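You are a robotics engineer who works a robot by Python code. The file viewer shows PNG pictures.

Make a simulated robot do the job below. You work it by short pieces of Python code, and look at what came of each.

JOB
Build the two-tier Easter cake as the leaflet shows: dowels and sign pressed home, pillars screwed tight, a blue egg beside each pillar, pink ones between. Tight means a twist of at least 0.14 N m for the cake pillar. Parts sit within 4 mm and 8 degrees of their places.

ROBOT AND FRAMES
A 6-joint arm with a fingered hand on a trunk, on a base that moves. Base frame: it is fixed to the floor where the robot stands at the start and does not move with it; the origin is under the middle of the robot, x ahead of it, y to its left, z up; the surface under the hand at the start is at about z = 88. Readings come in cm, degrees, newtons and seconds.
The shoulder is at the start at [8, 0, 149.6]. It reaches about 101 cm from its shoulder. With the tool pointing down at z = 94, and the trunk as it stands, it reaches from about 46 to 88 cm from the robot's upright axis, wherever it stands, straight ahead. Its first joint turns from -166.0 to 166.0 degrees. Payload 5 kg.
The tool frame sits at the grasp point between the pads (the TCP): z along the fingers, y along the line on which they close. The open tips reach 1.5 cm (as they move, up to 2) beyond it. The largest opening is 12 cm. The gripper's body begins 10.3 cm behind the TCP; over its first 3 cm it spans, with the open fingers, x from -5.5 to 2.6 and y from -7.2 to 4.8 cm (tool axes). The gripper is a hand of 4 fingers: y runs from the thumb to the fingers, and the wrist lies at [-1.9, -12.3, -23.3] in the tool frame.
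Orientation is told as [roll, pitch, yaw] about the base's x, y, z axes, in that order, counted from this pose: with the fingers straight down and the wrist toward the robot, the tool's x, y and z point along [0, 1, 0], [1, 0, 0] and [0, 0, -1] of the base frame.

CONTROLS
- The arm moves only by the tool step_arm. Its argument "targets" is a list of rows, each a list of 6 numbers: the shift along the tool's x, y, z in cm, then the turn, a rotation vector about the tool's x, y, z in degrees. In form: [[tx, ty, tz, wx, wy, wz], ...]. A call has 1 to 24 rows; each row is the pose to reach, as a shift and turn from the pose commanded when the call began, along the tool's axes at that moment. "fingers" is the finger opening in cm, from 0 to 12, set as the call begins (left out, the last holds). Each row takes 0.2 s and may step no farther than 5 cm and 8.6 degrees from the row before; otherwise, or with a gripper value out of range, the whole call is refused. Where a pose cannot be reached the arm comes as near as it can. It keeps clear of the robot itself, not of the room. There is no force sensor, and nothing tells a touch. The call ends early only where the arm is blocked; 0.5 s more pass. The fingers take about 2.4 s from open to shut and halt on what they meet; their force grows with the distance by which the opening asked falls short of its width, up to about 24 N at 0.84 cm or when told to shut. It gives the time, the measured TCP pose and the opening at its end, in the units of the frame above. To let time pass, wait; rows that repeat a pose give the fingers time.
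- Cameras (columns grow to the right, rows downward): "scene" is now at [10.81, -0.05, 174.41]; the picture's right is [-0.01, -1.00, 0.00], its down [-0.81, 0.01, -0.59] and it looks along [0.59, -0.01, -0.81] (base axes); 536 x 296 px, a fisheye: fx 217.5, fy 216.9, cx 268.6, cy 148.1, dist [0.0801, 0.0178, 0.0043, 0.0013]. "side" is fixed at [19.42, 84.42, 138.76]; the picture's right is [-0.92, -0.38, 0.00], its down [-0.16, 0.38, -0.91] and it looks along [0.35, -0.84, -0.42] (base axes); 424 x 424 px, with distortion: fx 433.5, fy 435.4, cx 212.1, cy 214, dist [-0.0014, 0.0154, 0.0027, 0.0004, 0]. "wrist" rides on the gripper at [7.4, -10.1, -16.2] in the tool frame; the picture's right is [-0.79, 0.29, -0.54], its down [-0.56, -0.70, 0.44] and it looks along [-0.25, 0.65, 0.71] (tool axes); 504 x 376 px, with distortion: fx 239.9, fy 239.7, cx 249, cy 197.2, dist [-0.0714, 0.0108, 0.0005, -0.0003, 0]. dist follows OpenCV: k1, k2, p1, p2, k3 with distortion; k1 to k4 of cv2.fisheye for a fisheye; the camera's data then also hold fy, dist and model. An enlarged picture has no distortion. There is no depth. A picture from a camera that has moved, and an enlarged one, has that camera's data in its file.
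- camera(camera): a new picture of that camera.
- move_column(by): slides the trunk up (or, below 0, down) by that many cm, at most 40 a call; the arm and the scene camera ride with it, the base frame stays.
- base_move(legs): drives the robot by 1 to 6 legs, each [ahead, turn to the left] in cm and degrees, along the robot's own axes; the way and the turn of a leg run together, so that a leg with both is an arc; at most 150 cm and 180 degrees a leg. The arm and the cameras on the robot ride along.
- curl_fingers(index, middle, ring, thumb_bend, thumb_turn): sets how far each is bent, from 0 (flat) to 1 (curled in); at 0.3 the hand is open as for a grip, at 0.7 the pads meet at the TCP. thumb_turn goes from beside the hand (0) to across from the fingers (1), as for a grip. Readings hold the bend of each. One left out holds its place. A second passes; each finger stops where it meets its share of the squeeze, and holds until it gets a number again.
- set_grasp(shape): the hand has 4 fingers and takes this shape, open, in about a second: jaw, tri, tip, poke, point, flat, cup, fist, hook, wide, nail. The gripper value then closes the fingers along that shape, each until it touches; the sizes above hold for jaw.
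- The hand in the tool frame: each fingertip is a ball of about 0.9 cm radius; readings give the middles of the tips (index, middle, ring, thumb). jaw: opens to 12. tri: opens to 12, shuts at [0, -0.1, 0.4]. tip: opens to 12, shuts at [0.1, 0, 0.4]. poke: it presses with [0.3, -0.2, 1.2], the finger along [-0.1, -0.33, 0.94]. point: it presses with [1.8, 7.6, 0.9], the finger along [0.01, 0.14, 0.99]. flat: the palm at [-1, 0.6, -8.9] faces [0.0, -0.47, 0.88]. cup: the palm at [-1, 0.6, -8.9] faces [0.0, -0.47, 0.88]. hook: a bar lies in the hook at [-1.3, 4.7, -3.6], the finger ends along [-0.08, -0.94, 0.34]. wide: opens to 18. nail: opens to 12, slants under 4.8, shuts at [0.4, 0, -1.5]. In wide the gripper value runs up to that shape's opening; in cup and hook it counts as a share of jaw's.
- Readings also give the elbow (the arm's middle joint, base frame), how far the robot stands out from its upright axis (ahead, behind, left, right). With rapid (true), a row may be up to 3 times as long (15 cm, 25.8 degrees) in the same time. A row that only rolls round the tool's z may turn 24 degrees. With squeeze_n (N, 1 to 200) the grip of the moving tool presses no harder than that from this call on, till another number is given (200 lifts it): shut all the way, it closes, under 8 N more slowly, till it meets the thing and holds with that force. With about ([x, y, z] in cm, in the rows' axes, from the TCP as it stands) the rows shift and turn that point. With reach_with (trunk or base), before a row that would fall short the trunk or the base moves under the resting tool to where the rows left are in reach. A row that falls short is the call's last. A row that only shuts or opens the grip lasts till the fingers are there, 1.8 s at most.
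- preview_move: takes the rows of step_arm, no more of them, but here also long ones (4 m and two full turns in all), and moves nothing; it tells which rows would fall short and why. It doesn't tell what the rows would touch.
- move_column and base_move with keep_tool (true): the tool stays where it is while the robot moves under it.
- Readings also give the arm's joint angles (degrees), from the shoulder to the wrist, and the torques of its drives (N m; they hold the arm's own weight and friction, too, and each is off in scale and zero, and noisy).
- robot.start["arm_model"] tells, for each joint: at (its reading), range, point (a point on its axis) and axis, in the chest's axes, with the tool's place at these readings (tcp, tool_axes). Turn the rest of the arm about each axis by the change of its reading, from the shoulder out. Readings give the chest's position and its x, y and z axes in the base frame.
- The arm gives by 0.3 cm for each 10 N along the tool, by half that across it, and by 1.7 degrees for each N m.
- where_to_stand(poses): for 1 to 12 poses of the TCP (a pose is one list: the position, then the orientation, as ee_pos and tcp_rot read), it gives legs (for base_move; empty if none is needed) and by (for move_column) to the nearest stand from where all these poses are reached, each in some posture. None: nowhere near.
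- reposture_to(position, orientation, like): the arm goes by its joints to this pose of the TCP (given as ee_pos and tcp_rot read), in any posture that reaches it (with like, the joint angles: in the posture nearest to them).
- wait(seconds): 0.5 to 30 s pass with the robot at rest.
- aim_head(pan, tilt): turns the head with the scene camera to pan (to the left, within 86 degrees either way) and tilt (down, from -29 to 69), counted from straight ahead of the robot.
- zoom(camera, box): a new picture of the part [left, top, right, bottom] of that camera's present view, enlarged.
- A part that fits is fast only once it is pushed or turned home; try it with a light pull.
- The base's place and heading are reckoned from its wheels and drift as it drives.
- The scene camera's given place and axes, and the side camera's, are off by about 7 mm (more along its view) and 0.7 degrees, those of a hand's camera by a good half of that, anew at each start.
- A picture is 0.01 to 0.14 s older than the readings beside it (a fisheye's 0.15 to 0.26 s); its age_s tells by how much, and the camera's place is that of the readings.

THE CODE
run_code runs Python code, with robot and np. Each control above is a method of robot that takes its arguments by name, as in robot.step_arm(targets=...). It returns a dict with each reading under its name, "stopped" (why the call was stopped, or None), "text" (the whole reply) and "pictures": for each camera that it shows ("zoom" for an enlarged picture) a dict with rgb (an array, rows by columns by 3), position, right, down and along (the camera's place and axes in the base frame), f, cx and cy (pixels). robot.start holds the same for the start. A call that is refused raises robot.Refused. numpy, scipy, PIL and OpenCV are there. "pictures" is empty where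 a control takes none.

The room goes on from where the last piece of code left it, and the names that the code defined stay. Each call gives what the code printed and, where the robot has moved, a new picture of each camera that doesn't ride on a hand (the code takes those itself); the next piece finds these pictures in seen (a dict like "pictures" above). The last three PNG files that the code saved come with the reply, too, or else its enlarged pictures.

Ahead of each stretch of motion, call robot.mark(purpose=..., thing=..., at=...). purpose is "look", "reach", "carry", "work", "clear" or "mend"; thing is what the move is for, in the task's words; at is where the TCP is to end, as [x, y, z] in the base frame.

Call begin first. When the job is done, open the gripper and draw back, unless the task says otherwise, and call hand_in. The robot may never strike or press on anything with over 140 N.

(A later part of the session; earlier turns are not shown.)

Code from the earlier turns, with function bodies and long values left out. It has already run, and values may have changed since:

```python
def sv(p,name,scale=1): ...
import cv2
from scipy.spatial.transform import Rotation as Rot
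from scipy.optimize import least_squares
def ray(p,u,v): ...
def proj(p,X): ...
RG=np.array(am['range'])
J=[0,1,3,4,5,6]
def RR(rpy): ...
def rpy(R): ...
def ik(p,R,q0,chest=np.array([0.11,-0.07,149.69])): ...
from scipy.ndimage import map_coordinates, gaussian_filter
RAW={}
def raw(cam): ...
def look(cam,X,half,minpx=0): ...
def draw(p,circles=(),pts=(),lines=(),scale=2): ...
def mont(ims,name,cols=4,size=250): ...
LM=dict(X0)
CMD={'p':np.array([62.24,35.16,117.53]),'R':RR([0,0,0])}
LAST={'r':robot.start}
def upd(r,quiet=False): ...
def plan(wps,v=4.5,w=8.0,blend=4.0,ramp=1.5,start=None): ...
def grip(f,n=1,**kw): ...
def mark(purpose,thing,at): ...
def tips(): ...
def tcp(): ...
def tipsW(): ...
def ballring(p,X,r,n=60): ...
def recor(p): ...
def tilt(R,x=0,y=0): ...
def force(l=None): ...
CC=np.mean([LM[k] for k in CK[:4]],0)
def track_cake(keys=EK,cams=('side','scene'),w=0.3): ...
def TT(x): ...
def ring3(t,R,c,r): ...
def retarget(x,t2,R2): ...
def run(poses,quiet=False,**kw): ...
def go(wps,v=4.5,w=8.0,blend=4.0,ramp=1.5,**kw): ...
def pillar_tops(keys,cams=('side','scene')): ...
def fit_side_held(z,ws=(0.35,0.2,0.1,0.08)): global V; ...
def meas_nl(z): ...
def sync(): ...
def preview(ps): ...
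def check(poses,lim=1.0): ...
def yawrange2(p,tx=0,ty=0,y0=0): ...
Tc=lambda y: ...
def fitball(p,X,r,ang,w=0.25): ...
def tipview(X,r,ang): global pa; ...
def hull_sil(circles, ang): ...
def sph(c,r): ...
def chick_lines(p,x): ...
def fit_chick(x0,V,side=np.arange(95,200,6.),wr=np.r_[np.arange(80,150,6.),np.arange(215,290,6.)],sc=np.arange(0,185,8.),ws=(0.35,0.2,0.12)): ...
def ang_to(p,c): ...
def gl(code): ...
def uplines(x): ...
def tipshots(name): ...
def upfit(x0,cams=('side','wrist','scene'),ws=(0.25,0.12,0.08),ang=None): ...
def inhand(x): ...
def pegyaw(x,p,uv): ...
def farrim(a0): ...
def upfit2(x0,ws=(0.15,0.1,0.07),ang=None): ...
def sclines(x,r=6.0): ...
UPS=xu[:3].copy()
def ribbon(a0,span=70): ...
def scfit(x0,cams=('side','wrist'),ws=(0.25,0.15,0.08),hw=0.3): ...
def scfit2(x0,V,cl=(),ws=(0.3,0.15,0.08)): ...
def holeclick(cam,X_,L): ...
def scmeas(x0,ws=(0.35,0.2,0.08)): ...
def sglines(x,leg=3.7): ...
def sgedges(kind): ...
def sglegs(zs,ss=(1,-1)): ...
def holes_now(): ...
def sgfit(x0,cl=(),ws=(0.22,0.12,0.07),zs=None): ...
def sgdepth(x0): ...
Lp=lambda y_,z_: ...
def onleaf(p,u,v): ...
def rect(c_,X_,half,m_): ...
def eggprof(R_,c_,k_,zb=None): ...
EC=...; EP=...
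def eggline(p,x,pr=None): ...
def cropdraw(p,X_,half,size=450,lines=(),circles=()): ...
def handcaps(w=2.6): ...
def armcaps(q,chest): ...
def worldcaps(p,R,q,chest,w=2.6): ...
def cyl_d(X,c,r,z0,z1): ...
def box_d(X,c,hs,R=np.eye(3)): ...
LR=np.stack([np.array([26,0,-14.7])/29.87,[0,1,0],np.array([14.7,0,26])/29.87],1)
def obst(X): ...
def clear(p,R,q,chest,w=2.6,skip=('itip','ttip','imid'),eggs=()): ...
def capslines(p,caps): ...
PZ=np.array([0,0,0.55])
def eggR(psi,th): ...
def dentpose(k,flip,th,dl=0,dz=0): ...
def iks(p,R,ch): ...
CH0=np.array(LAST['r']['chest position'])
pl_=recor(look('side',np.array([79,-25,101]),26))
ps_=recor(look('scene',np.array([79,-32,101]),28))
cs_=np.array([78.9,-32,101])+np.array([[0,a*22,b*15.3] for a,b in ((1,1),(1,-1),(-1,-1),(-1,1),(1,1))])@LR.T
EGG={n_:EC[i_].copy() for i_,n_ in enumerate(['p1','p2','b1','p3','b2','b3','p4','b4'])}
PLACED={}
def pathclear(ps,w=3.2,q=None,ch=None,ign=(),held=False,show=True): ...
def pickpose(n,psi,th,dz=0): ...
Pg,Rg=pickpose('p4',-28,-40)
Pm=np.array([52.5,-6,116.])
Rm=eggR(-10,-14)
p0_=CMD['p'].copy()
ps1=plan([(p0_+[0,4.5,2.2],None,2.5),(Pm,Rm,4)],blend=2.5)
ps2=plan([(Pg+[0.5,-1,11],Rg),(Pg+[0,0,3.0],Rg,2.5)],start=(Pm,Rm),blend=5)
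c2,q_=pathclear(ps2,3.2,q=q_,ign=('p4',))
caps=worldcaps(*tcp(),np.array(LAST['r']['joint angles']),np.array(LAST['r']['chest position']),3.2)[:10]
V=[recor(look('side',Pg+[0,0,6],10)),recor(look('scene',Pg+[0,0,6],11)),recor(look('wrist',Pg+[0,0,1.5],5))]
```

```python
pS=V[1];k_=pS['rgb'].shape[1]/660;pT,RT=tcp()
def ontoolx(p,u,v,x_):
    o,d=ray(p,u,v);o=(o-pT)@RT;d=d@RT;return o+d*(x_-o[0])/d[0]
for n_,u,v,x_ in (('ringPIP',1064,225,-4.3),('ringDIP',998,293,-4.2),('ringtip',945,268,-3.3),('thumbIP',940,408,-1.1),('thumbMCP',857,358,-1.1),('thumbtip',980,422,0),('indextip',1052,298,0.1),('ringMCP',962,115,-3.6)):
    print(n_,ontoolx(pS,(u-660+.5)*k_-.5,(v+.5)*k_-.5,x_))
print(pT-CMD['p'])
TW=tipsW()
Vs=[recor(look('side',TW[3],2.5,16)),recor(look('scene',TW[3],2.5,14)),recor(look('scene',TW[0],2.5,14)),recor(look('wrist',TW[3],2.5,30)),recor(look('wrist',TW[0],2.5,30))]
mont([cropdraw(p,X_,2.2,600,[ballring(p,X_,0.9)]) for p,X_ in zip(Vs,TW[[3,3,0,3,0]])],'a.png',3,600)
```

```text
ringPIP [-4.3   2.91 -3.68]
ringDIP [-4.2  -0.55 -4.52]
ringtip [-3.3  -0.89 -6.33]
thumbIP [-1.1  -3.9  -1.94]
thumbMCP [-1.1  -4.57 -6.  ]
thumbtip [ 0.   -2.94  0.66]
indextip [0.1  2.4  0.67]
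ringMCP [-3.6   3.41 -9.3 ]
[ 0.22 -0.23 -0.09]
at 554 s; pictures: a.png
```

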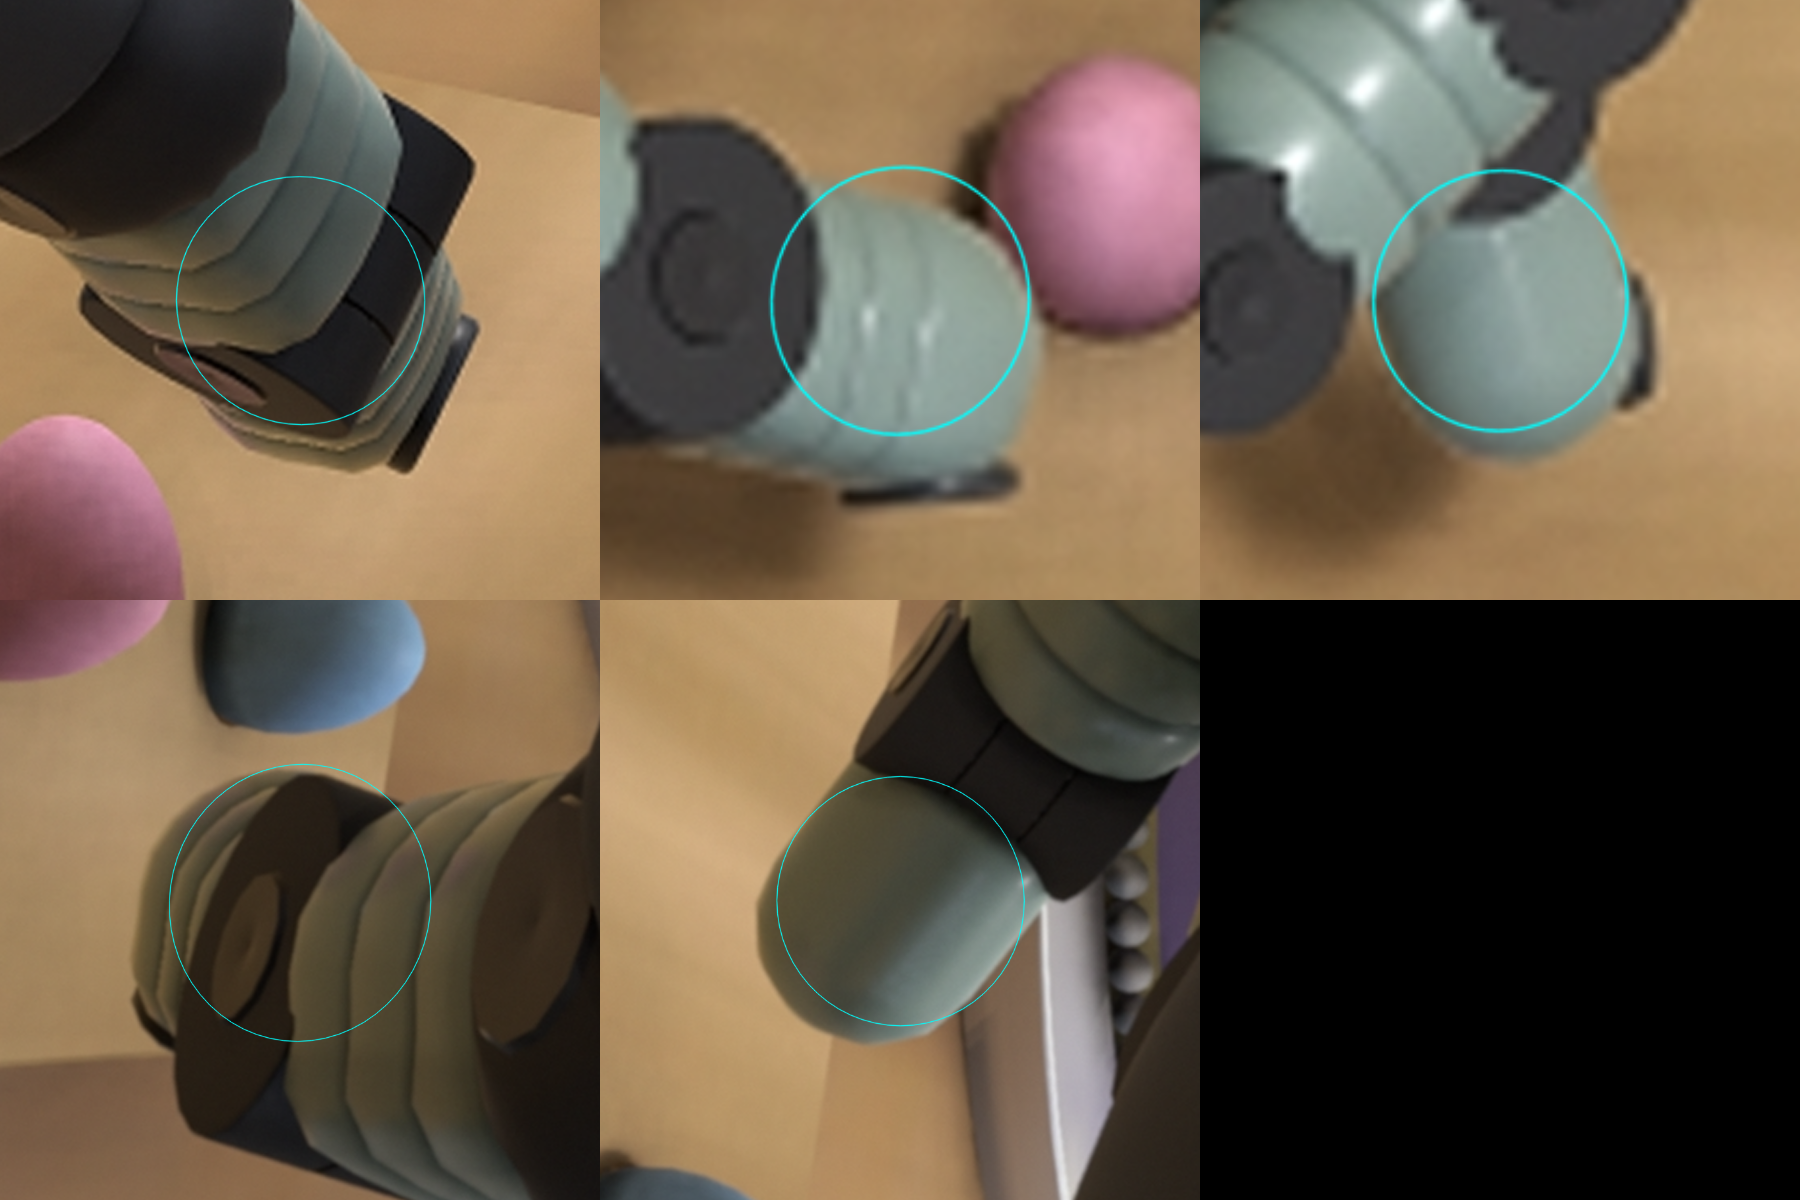

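```python
def handcaps(w=2.6):
    ty=w/2+0.9
    it=(0,ty,0.55);idp=(0.3,ty+0.95,-1.0);ipp=(0.7,4.4,-3.8);imc=(1.2,3.5,-9.0)
    tt=(0,-ty,0.5);tip_=(0,-ty-1.3,-1.9);tmc=(0.1,-4.6,-6.0);tcm=(0.4,-3.4,-10.5)
    C_=[('itip',it,idp,1.0),('imid',idp,ipp,1.25),('iprox',ipp,imc,1.4),('ttip',tt,tip_,1.1),('tprox',tip_,tmc,1.5),('tmeta',tmc,tcm,1.9),
        ('mprox',(-1.1,3.3,-3.3),(-1.1,3.8,-9.2),1.35),('mdist',(-1.1,3.3,-3.3),(-1.1,-0.3,-3.7),1.3),('rprox',(-3.35,2.9,-3.7),(-3.45,3.4,-9.2),1.35),('rdist',(-3.35,2.9,-3.7),(-3.3,-0.55,-4.5),1.3),('rtip',(-3.3,-0.55,-4.5),(-3.3,-0.9,-6.4),1.1)]
    for x_ in (0.8,-1.5,-3.8): C_.append(('palm',(x_,3.0,-9.6),(x_*0.6-0.9,-4.6,-14.0),2.2))
    C_+=[('flange',(-1.9,-5.0,-14.5),(-1.9,-8,-18),4.3),('cam',(7.6,-10.4,-16.6),(8.0,-11.2,-17.6),2.0),('bracket',(8,-11.5,-18),(2,-9,-18),1.0)]
    return [(n,np.array(a,float),np.array(b,float),r) for n,a,b,r in C_]
f0=force()[0]
go([(Pg+[-0.04,0.12,0],Rg,1.2)])
print(force()[0]-f0,tips(),(EGG['p4']+[0,0,0.35]-tcp()[0])@tcp()[1])
def eggshots(X_,name,x=None,half=3.2,cams=('wrist','scene','side'),extra=()):
    V=[recor(look(c_,X_,half,{'wrist':30,'scene':14,'side':18}[c_])) for c_ in cams]
    mont([cropdraw(p,X_,half,660,([eggline(p,x)] if x is not None else [])+list(extra)) for p in V],name,3,660);return V
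V=eggshots(EGG['p4'],'a.png')
```

```text
t 555.6 ee [44.8, 7.11, 91.23] [-40.1, -0.3, -27.9] d [ 0.1  -0.12  0.19] [-0.23 -0.22  0.1 ] w 3.33 
[-0.08 -0.23  7.28] [[ 0.11  2.51  0.45]
 [-1.11 -0.49 -5.6 ]
 [-3.25 -0.79 -6.46]
 [-0.1  -2.63  0.44]] [ 0.13 -0.06  0.76]
at 556 s; pictures: scene, side, a.png
```

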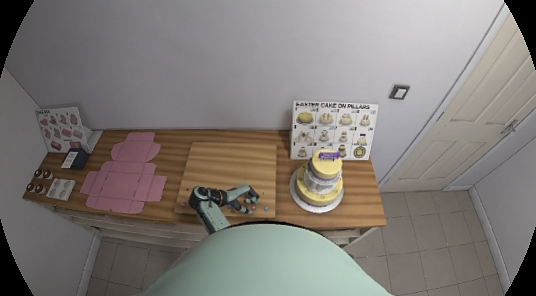

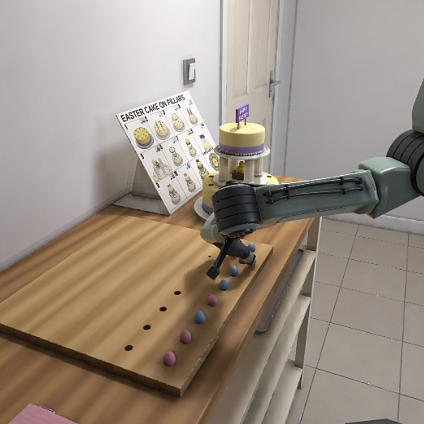

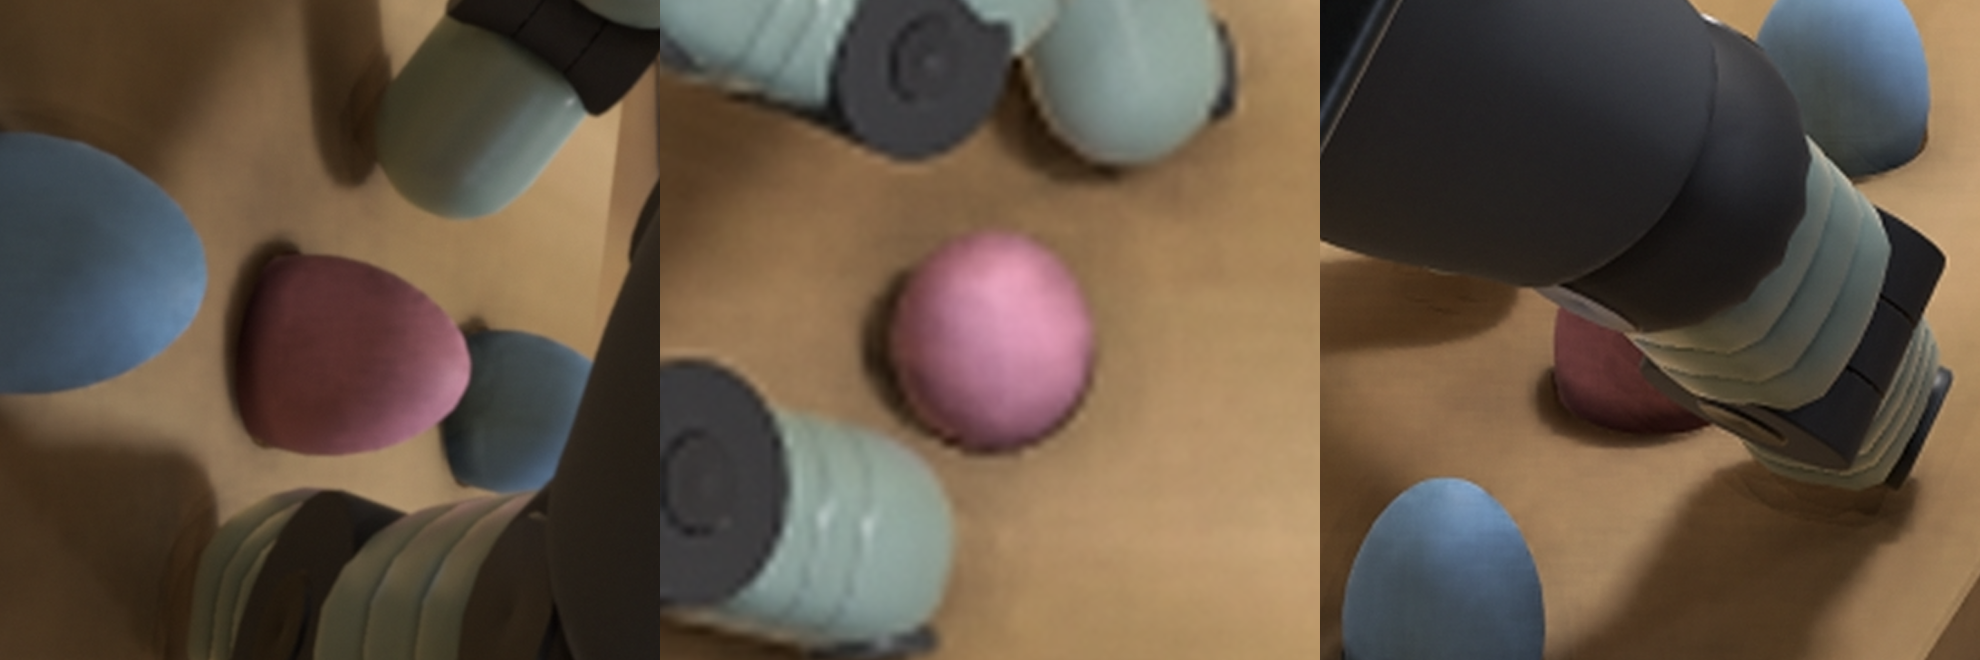

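```python
run([(CMD['p']+[-0.08,0,0.32],Rg)]);print(force()[0]-f0)
grip(1.0,squeeze_n=3)
print(force()[0]-f0,tips())
V=eggshots(EGG['p4'],'a.png',np.r_[EGG['p4'],0,0,0])
Pg1=CMD['p'].copy()
mark('carry','pink egg',dentpose('E_l',-1,40,10)[0])
go([(Pg1+[0,0,2.5],Rg,1.0)])
print(tips())
V=eggshots(EGG['p4']+[0,0,2.5],'b.png',np.r_[EGG['p4']+[0,0,2.5],0,0,0])
```

```text
t 556.4 ee [44.62, 7.12, 91.45] [-40.0, 0.0, -27.9] d [ 0.   -0.11  0.09] [ 0.  -0.   0.1] w 3.1 
[0.   0.3  0.02]
t 557.3 ee [44.64, 7.11, 91.48] [-40.0, -0.1, -27.9] d [ 0.02 -0.12  0.12] [-0.05 -0.09  0.1 ] w 1.49 
[ 0.65 -0.24  0.83] [[ 0.17  1.65  0.5 ]
 [-1.13 -0.4  -5.71]
 [-3.39 -0.83 -6.67]
 [ 0.   -1.62  0.33]]
t 558.5 ee [44.72, 6.95, 93.81] [-40.0, -0.1, -27.9] d [ 0.1  -0.28 -0.05] [-0.05 -0.09  0.1 ] w 1.28 
[[ 0.22  1.42  0.46]
 [-1.11 -0.39 -6.16]
 [-3.29 -0.69 -7.17]
 [ 0.   -1.62  0.33]]
at 558 s; pictures: scene, side, a.png, b.png
```

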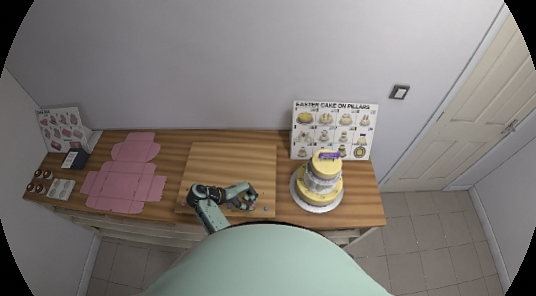

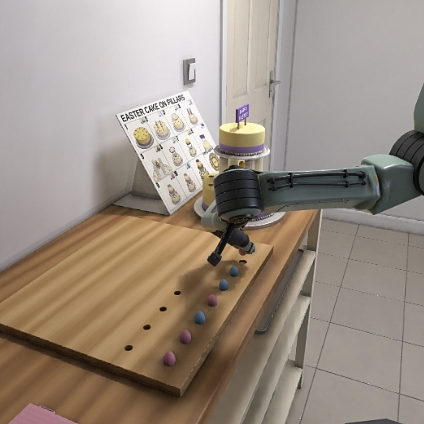

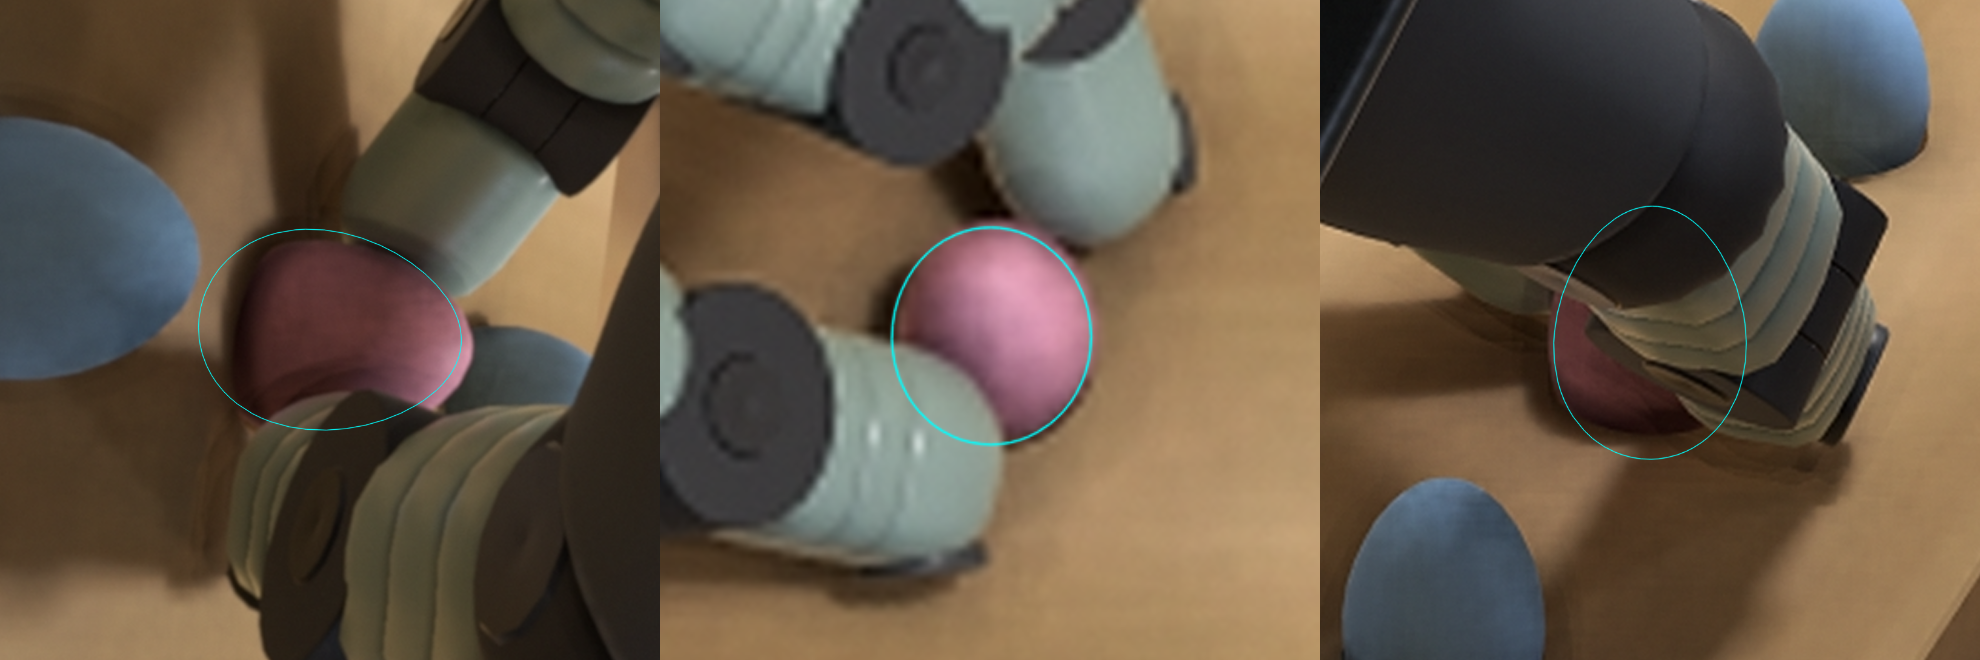

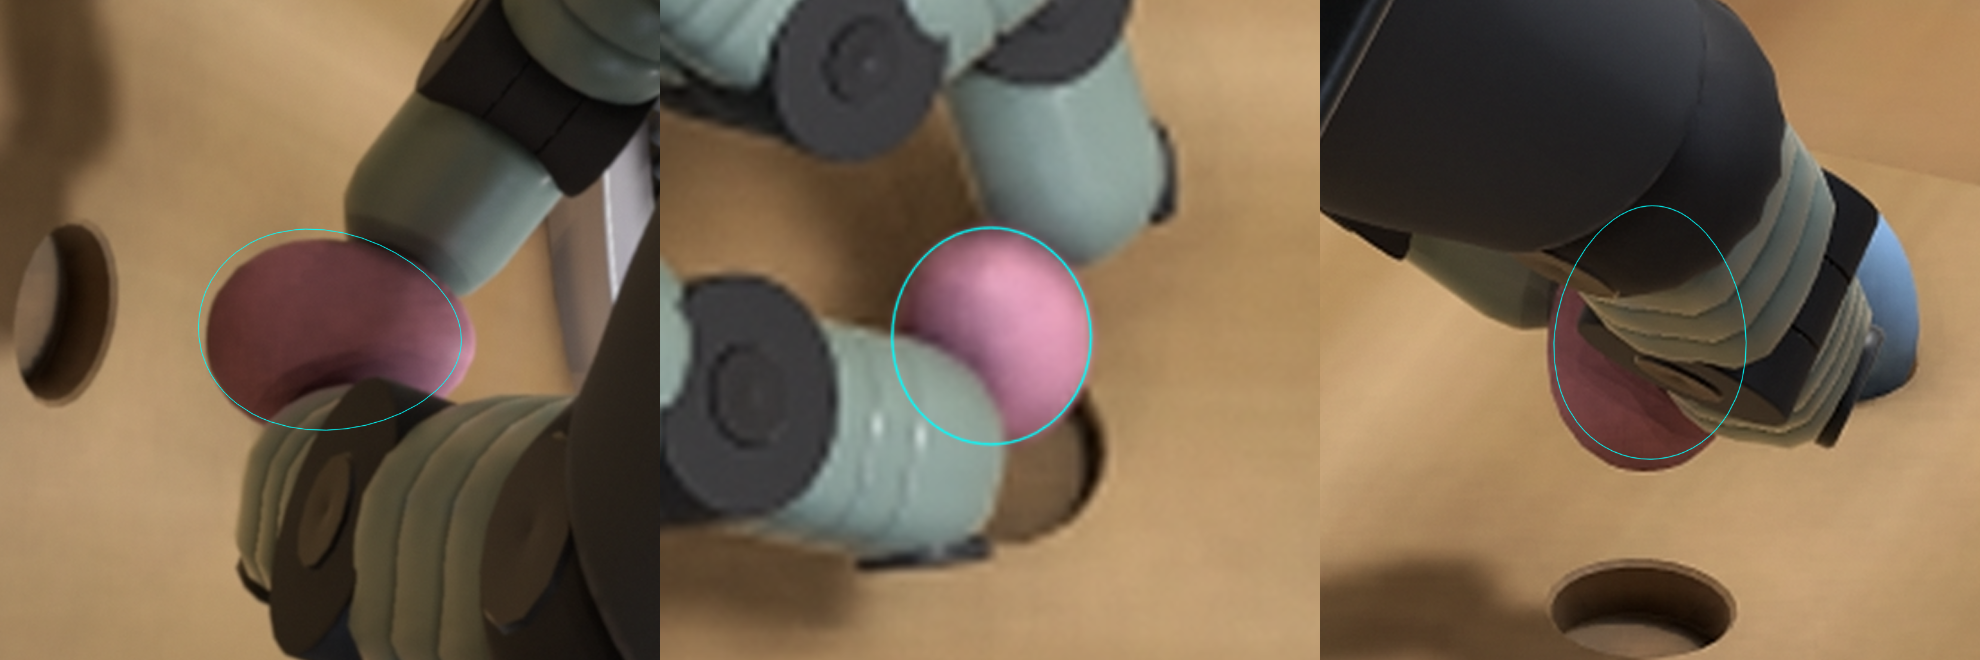

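```python
IHe=(EGG['p4']-Pg1)@Rg;print(IHe)
del EGG['p4']
def eggtool(k,flip,th,dl,zc,IH):
    R=dentpose(k,flip,th,dl)[1];return LM[k]+[0,0,zc]-R@IH,R
Ph,Rh=eggtool('E_l',-1,41,10,1.9,IHe)
ps=plan([(np.array([48,2,100.5]),eggR(-15,-40.3)),(Ph+[0,3.0,1.3],Rh,3.0),(Ph,Rh,1.2)],blend=4)
c_,q_=pathclear(ps,1.8);pathclear([(Ph-[0,0,1.1],Rh)],2.6,q=q_)
assert c_>0.4
run(check(ps),fingers=0.6)
print(tips(),LAST['r']['gripper_width'])
track_cake(cams=('side','scene','wrist'))
X_=LM['E_l']+[0,0,1.9]
V=eggshots(X_-[0,0,0.7],'a.png',np.r_[X_,0,0,0],extra=[ring3(LM['E_l'],np.eye(3),[0,0,0],0.865)])
mont([recor(look(c_,X_+[0,2,4],11))['rgb'] for c_ in ('scene','side')]+[raw('wrist')['rgb'] if raw('wrist') is not None else RAW['wrist']['rgb']],'b.png',3,660)
```

```text
[0.43 0.16 1.14]
rows 11 joint margin 11.7 wrist dist 32.8 clear [((0.86, 'rdist', 'uplate'), 10), ((1.21, 'rdist', 'uplate'), 9), ((2.13, 'ttip', 'cake'), 8)]
rows 1 joint margin 39.2 wrist dist 32.9 clear [((1.0, 'rdist', 'uplate'), 0)]
t 561.1 ee [55.43, -13.56, 99.62] [-41.3, -0.1, 9.6] d [ 0.06 -0.17  0.06] [-0.28 -0.15  0.19] w 1.27 
[[ 0.22  1.42  0.46]
 [-1.11 -0.39 -6.16]
 [-3.29 -0.69 -7.17]
 [ 0.   -1.62  0.33]] 1.27
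cake [ 55.52 -22.57   0.8 ] change [ 0.01 -0.    0.11] n {'side': 4, 'scene': 3, 'wrist': 2} maxres 0.01
at 561 s; pictures: scene, side, a.png, b.png
```

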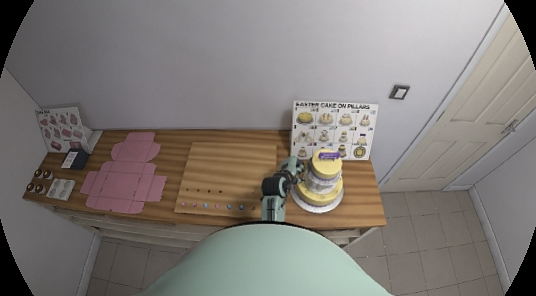

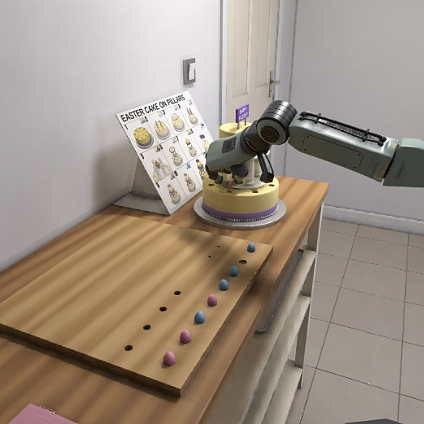

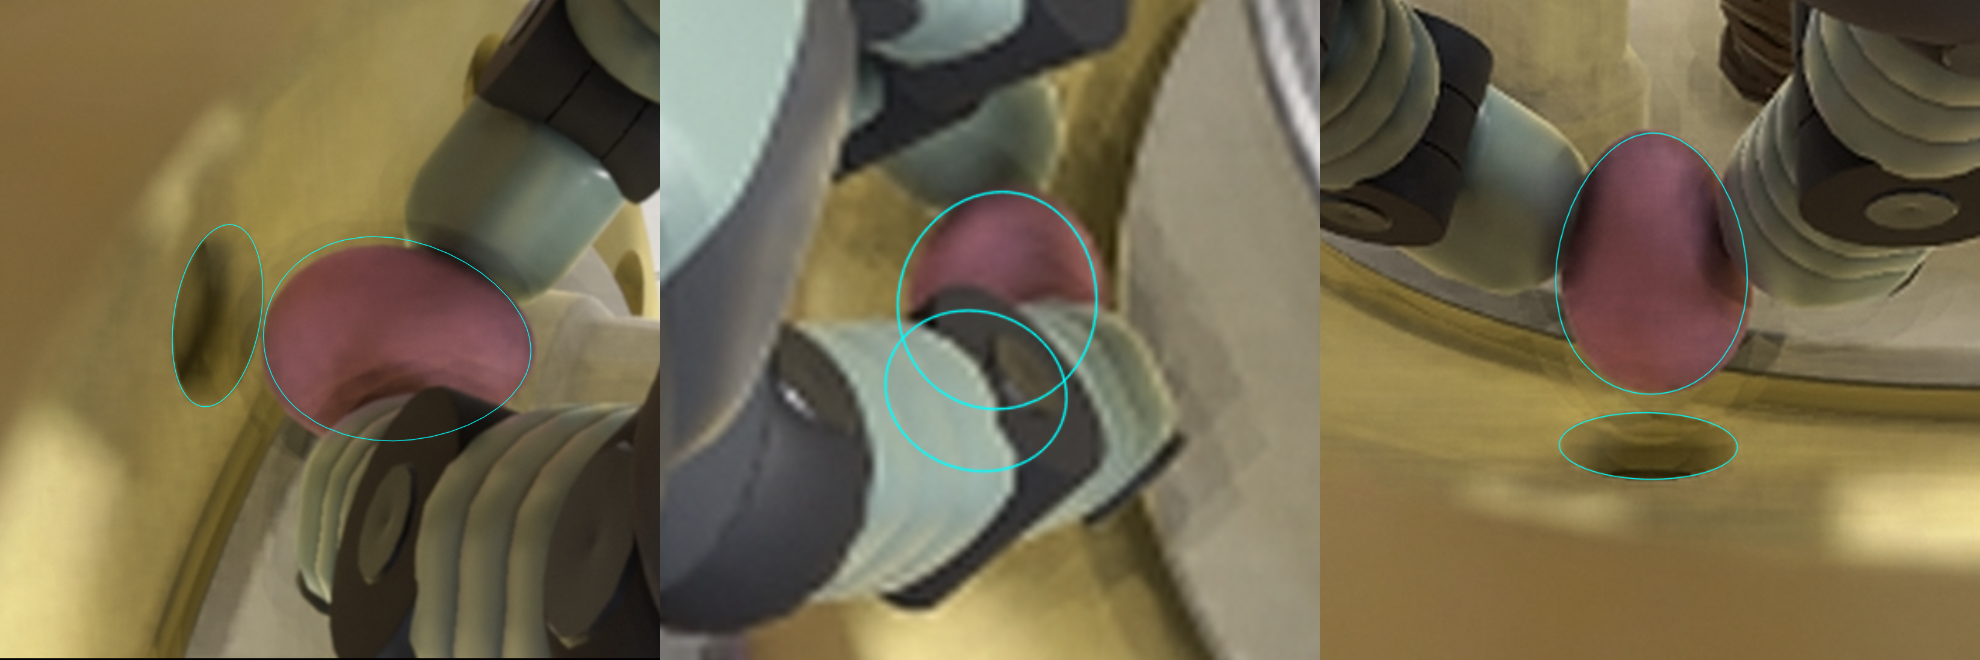

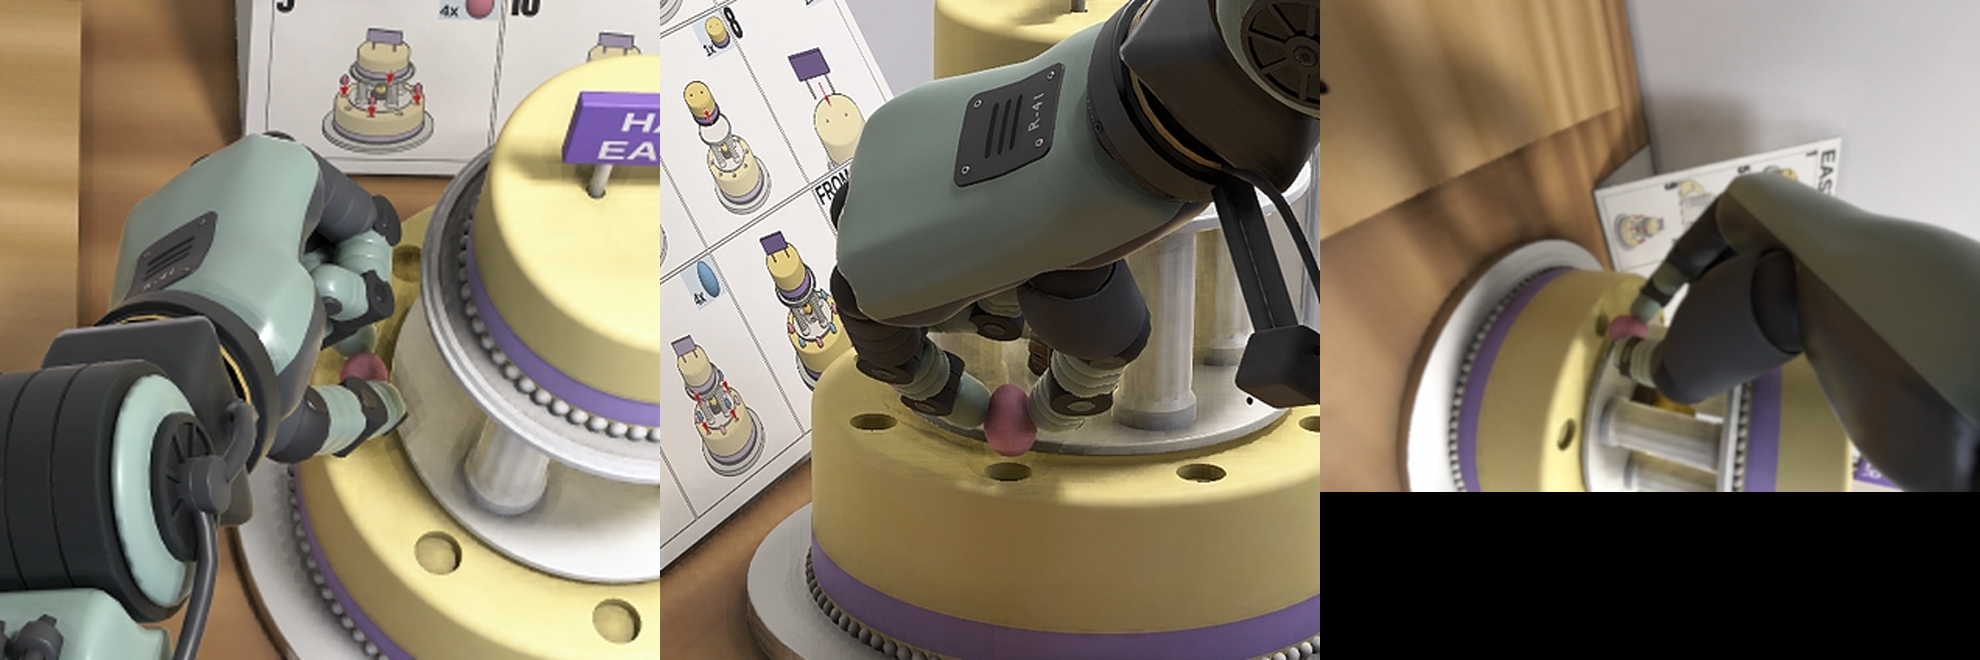

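```python
def chroma(p,col):
    g=gaussian_filter(p['rgb'].astype(float),(0.8,0.8,0));s=g.sum(2)+20
    return (g[...,0]+g[...,2]-2*g[...,1])/s if col=='p' else (g[...,2]-g[...,0])/s
def occluded(p,X,caps,grow=0.12):
    o=p['position'];oc=np.zeros(len(X),bool);D=X-o;Ln=np.linalg.norm(D,axis=1);D=D/Ln[:,None]
    for n,a,b,r in caps:
        if n in ('cam','bracket') and p['cam']=='wrist': continue
        if n in ('flange','wristlink','wristjoint','palm') and p['cam']=='wrist': continue
        S=a+np.linspace(0,1,max(4,int(np.linalg.norm(b-a)/0.5)))[:,None]*(b-a)-o;t=S@D.T;d2=(S*S).sum(1)[:,None]-t*t
        oc|=((d2<(r+grow)**2)&(t<Ln[None]-0.45)&(t>0)).any(0)
    s=np.linspace(0.3,30,120);Q=(X[:,None]-D[:,None]*s[None,:,None]).reshape(-1,3);O_=obst(Q)
    oc|=(np.min([O_[k] for k in ('uplate','small','pillars','cake','lplate')],0).reshape(len(X),-1)<0.03).any(1)
    return oc
def eggfit(x0,col,name='a.png',cams=('wrist','scene','side'),sig=(.4,.4,.3,6,6),ws=(0.4,0.2,0.1),extra=(),half=2.6):
    x=np.array(x0,float)[:5];x00=x.copy();V=[]
    for c_ in cams:
        p=look(c_,x[:3],3.0,{'wrist':30,'scene':14,'side':18}[c_])
        if p is not None: p=recor(p);V.append((p,chroma(p,col)))
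    caps=worldcaps(*tcp(),np.array(LAST['r']['joint angles']),np.array(LAST['r']['chest position']),LAST['r']['gripper_width']);pr=eggprof(*EP);T5=lambda x:TT(np.r_[x,0])
    for w in ws:
        t,R=T5(x);E=[]
        for p,ch in V:
            L,N=hull_sil(pr,np.arange(0,360,6.))(p,t,R);X=t+L@R.T;u=proj(p,X);n=proj(p,X+0.01*N@R.T)-u;n/=np.linalg.norm(n,axis=1)[:,None]
            sc=p['f']/np.linalg.norm(t-p['position']);s=np.linspace(-w-0.12,w+0.12,61);U=u[:,None]+n[:,None]*(s*sc)[None,:,None]
            v=map_coordinates(ch,[U[...,1],U[...,0]],order=1,mode='nearest');dv=-gaussian_filter(np.gradient(v,axis=1),(0,1.5));k=dv.argmax(1)
            H,W=ch.shape;ok=(~occluded(p,X,caps))&(v[:,:4].mean(1)>(0.07 if col=='p' else 0.03))&(v[:,:4].mean(1)-v[:,-4:].mean(1)>0.06)&(k>4)&(k<56)&(u[:,0]>3)&(u[:,0]<W-4)&(u[:,1]>3)&(u[:,1]<H-4)
            E.append((p,L[ok],U[np.arange(60),k][ok],n[ok],sc))
        def fe(a):
            t,R=T5(a[:5]);return [((proj(p,t+L@R.T)-U)*n).sum(1)/sc+a[5+i] if len(L) else np.zeros(0) for i,(p,L,U,n,sc) in enumerate(E)]
        s_=least_squares(lambda a:np.r_[np.concatenate(fe(a))/0.025,(a[:5]-x00)/sig,a[5:]/0.015],np.r_[x,np.zeros(len(E))],loss='cauchy');x=s_.x[:5]
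    C_=np.sqrt(np.diag(np.linalg.inv(s_.jac.T@s_.jac+1e-9*np.eye(len(s_.x)))))[:5]
    print('egg',x,'sd',C_,[(e[0]['cam'],len(r),float(np.round(np.median(np.abs(r)),3)) if len(r) else None) for e,r in zip(E,fe(s_.x))])
    x=np.r_[x,0];ims=[]
    for p,L,U,n,sc in E:
        q_=dict(p);q_['rgb']=p['rgb'].copy()
        for a in U: cv2.circle(q_['rgb'],(int(round(a[0])),int(round(a[1]))),1,(255,255,0),-1)
        ims.append(cropdraw(q_,x[:3]-[0,0,0.3],half,660,[eggline(p,x)]+list(extra)))
    mont(ims,name,3,660);return x
dring=lambda k:[ring3(LM[k],np.eye(3),[0,0,0],0.865)]
xe=eggfit(np.r_[X_,0,0,0],'p',extra=dring('E_l'));print(xe[:3]-LM['E_l'])
pd_=recor(look('scene',LM['E_nl'],2,14));pw_=recor(look('side',LM['E_nl'],2,16));pv_=recor(look('wrist',LM['E_nl'],2,30))
mont([cropdraw(p,LM['E_nl'],1.5,600,[ring3(LM['E_nl'],np.eye(3),[0,0,-d_],0.865) for d_ in (0,0.4,0.6,0.8)]) for p in (pd_,pw_,pv_)],'b.png',3,600)
```

```text
egg [ 55.6  -13.9   98.39  -1.61   5.42] sd [0.01 0.02 0.01 1.6  1.14] [('wrist', 46, 0.006), ('scene', 15, 0.017), ('side', 52, 0.009)]
[ 0.   -0.12  1.88]
at 561 s; pictures: a.png, b.png
```

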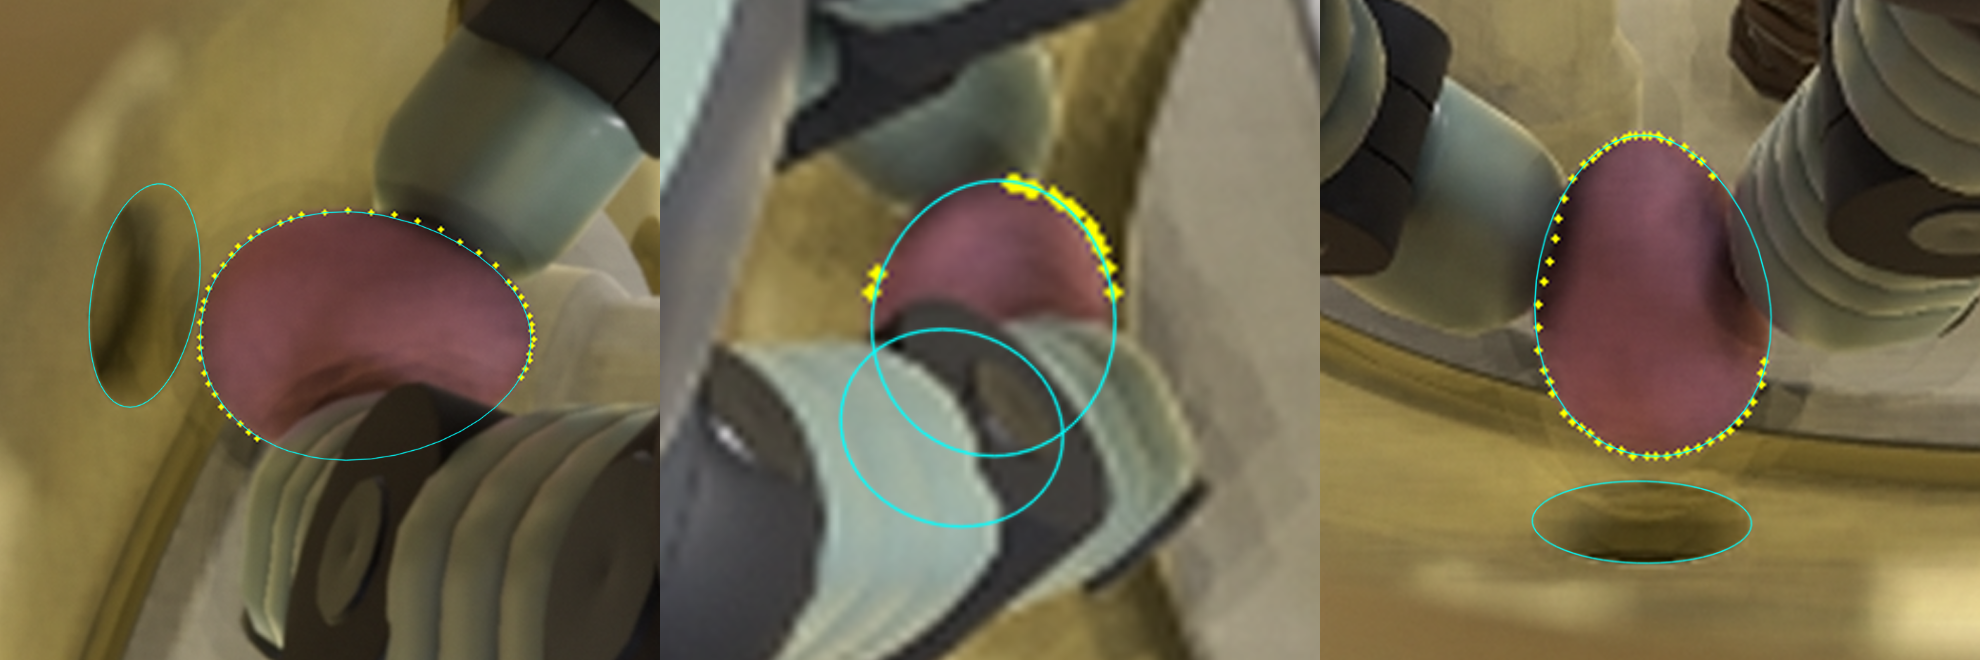

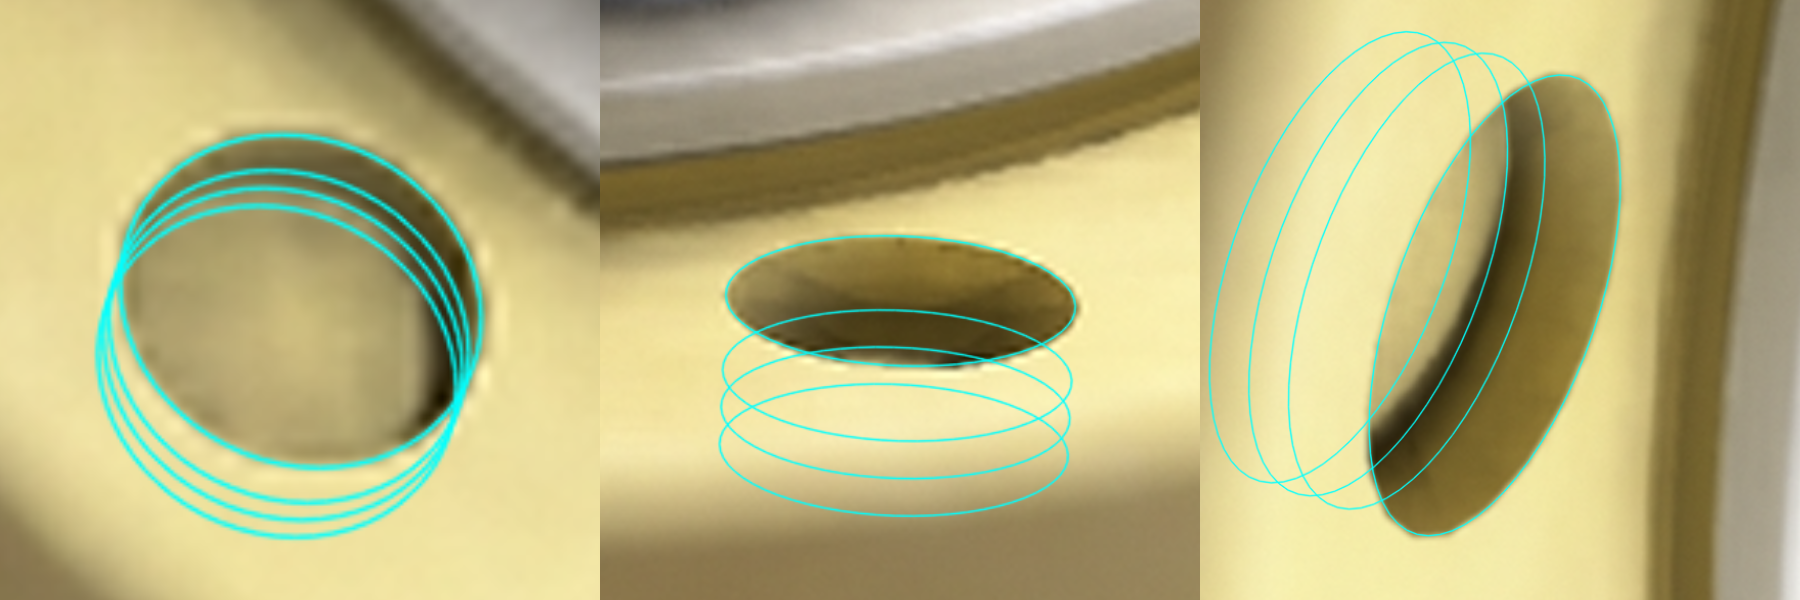

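```python
f0=force()[0]
Pt,Rt=retarget(xe,LM['E_l']+[0,0,0.88],Rot.from_rotvec(np.radians(0.15*xe[3:])).as_matrix());print(Pt-CMD['p'],rpy(Rt))
ps=plan([(Pt+[0,0,0.65],Rt,0.5),(Pt,Rt,0.35)],blend=0.15,w=3);pathclear(ps,2.6)
run(check(ps));print(force()[0]-f0)
track_cake(cams=('side','scene','wrist'))
xe=eggfit(np.r_[LM['E_l']+[0,0,0.9],0,0,0],'p',extra=dring('E_l'));print(xe[:3]-LM['E_l'])
```

```text
[-0.09  0.09 -1.01] [-40.4   -4.77   9.38]
rows 5 joint margin 37.5 wrist dist 31.4 clear [((0.83, 'rdist', 'uplate'), 1), ((0.86, 'rdist', 'uplate'), 0), ((0.86, 'rdist', 'uplate'), 2)]
t 562.4 ee [55.47, -13.41, 98.65] [-40.7, -4.9, 9.5] d [ 0.19 -0.11  0.1 ] [-0.27 -0.18  0.09] w 1.27 
[ 1.13 -0.93 -1.3 ]
cake [ 55.53 -22.58   0.83] change [ 0.01 -0.01  0.04] n {'side': 2, 'scene': 3, 'wrist': 1} maxres 0.021
egg [ 55.69 -13.8   97.37   5.87   2.47] sd [0.01 0.02 0.01 2.45 1.43] [('wrist', 26, 0.016), ('scene', 7, 0.003), ('side', 34, 0.005)]
[ 0.09 -0.    0.85]
at 562 s; pictures: scene, side, a.png
```

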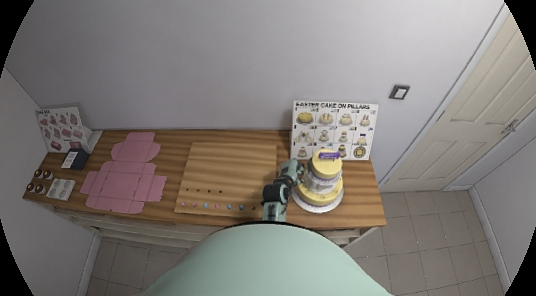

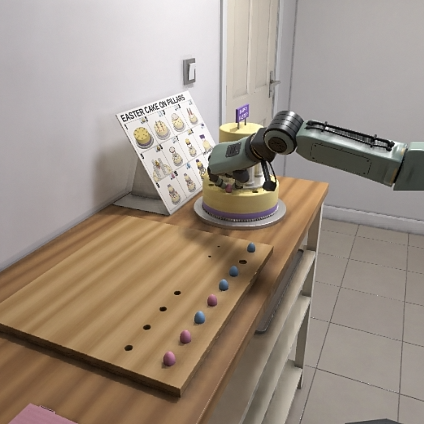

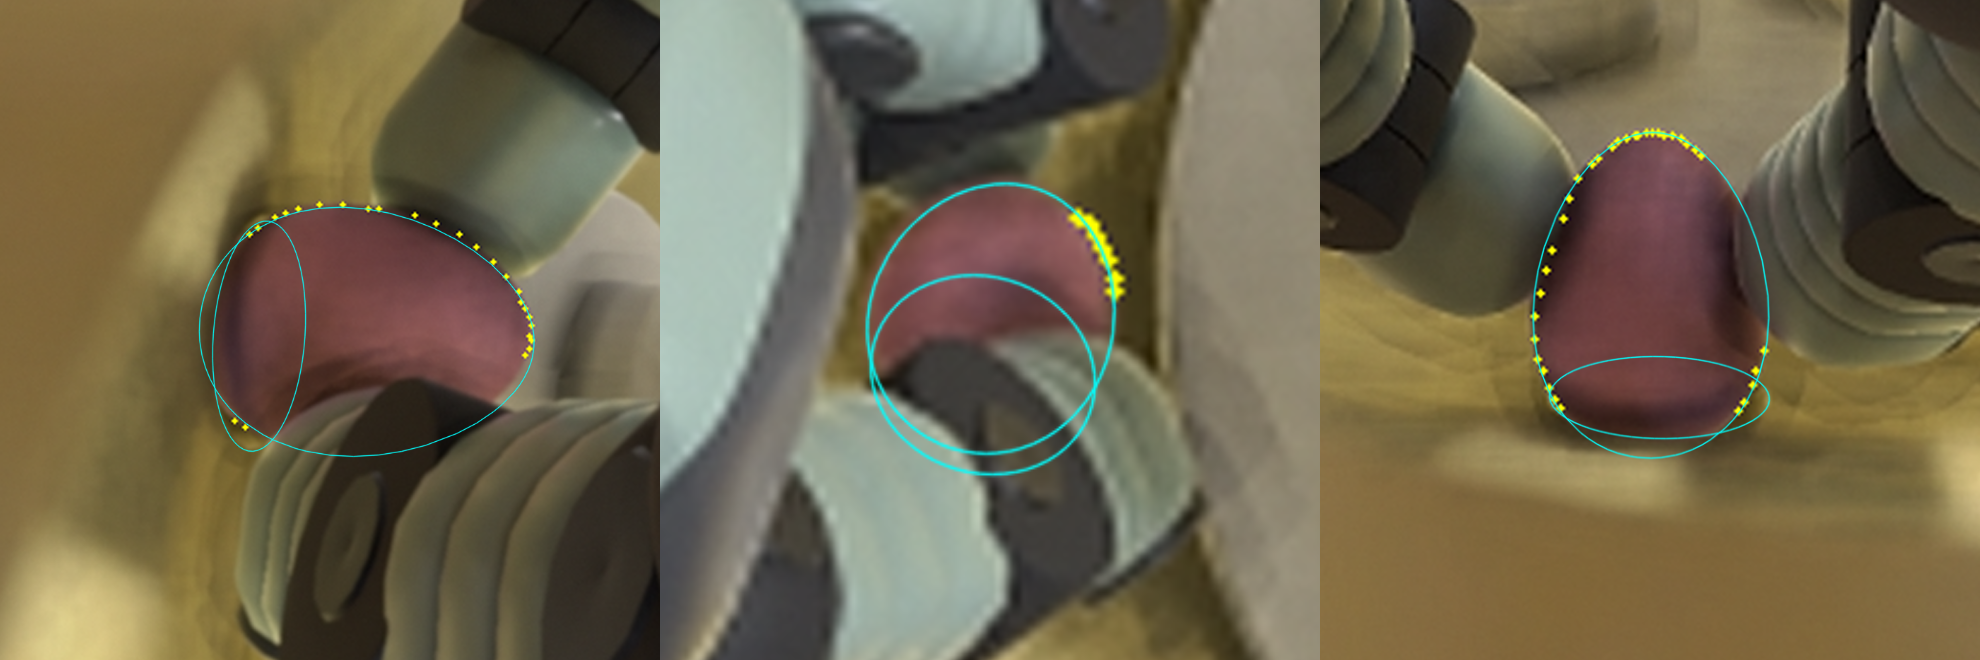

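```python
run([(CMD['p']+[-0.07,0,-0.08],CMD['R'])]);print(force()[0]-f0)
mark('clear','pink egg',CMD['p']+[0,4,2.5])
grip(2.8)
print(tips(),force()[0]-f0)
track_cake(cams=('side','scene','wrist'))
xe=eggfit(np.r_[LM['E_l']+[0,0,0.66],0,0,0],'p',extra=dring('E_l'));print(xe[:3]-LM['E_l'])
```

```text
t 563.1 ee [55.31, -13.42, 98.46] [-40.7, -4.9, 9.5] d [ 0.1  -0.12 -0.01] [-0.27 -0.18  0.09] w 1.27 
[-1.2  -0.03  0.93]
t 564.5 ee [55.34, -13.43, 98.45] [-40.7, -4.9, 9.5] d [ 0.13 -0.13 -0.02] [-0.27 -0.18  0.09] w 2.66 
[[ 0.13  2.32  0.49]
 [-1.12 -0.45 -5.68]
 [-3.23 -0.78 -6.55]
 [ 0.05 -2.44  0.26]] [-1.5   0.69  1.67]
cake [ 55.54 -22.59   0.89] change [ 0.01 -0.    0.06] n {'side': 2, 'scene': 3, 'wrist': 1} maxres 0.009
egg [ 55.61 -13.84  97.07   1.89   0.67] sd [0.01 0.01 0.01 1.56 1.12] [('wrist', 33, 0.005), ('scene', 14, 0.007), ('side', 37, 0.007)]
[ 0.01 -0.04  0.55]
at 565 s; pictures: scene, side, a.png
```

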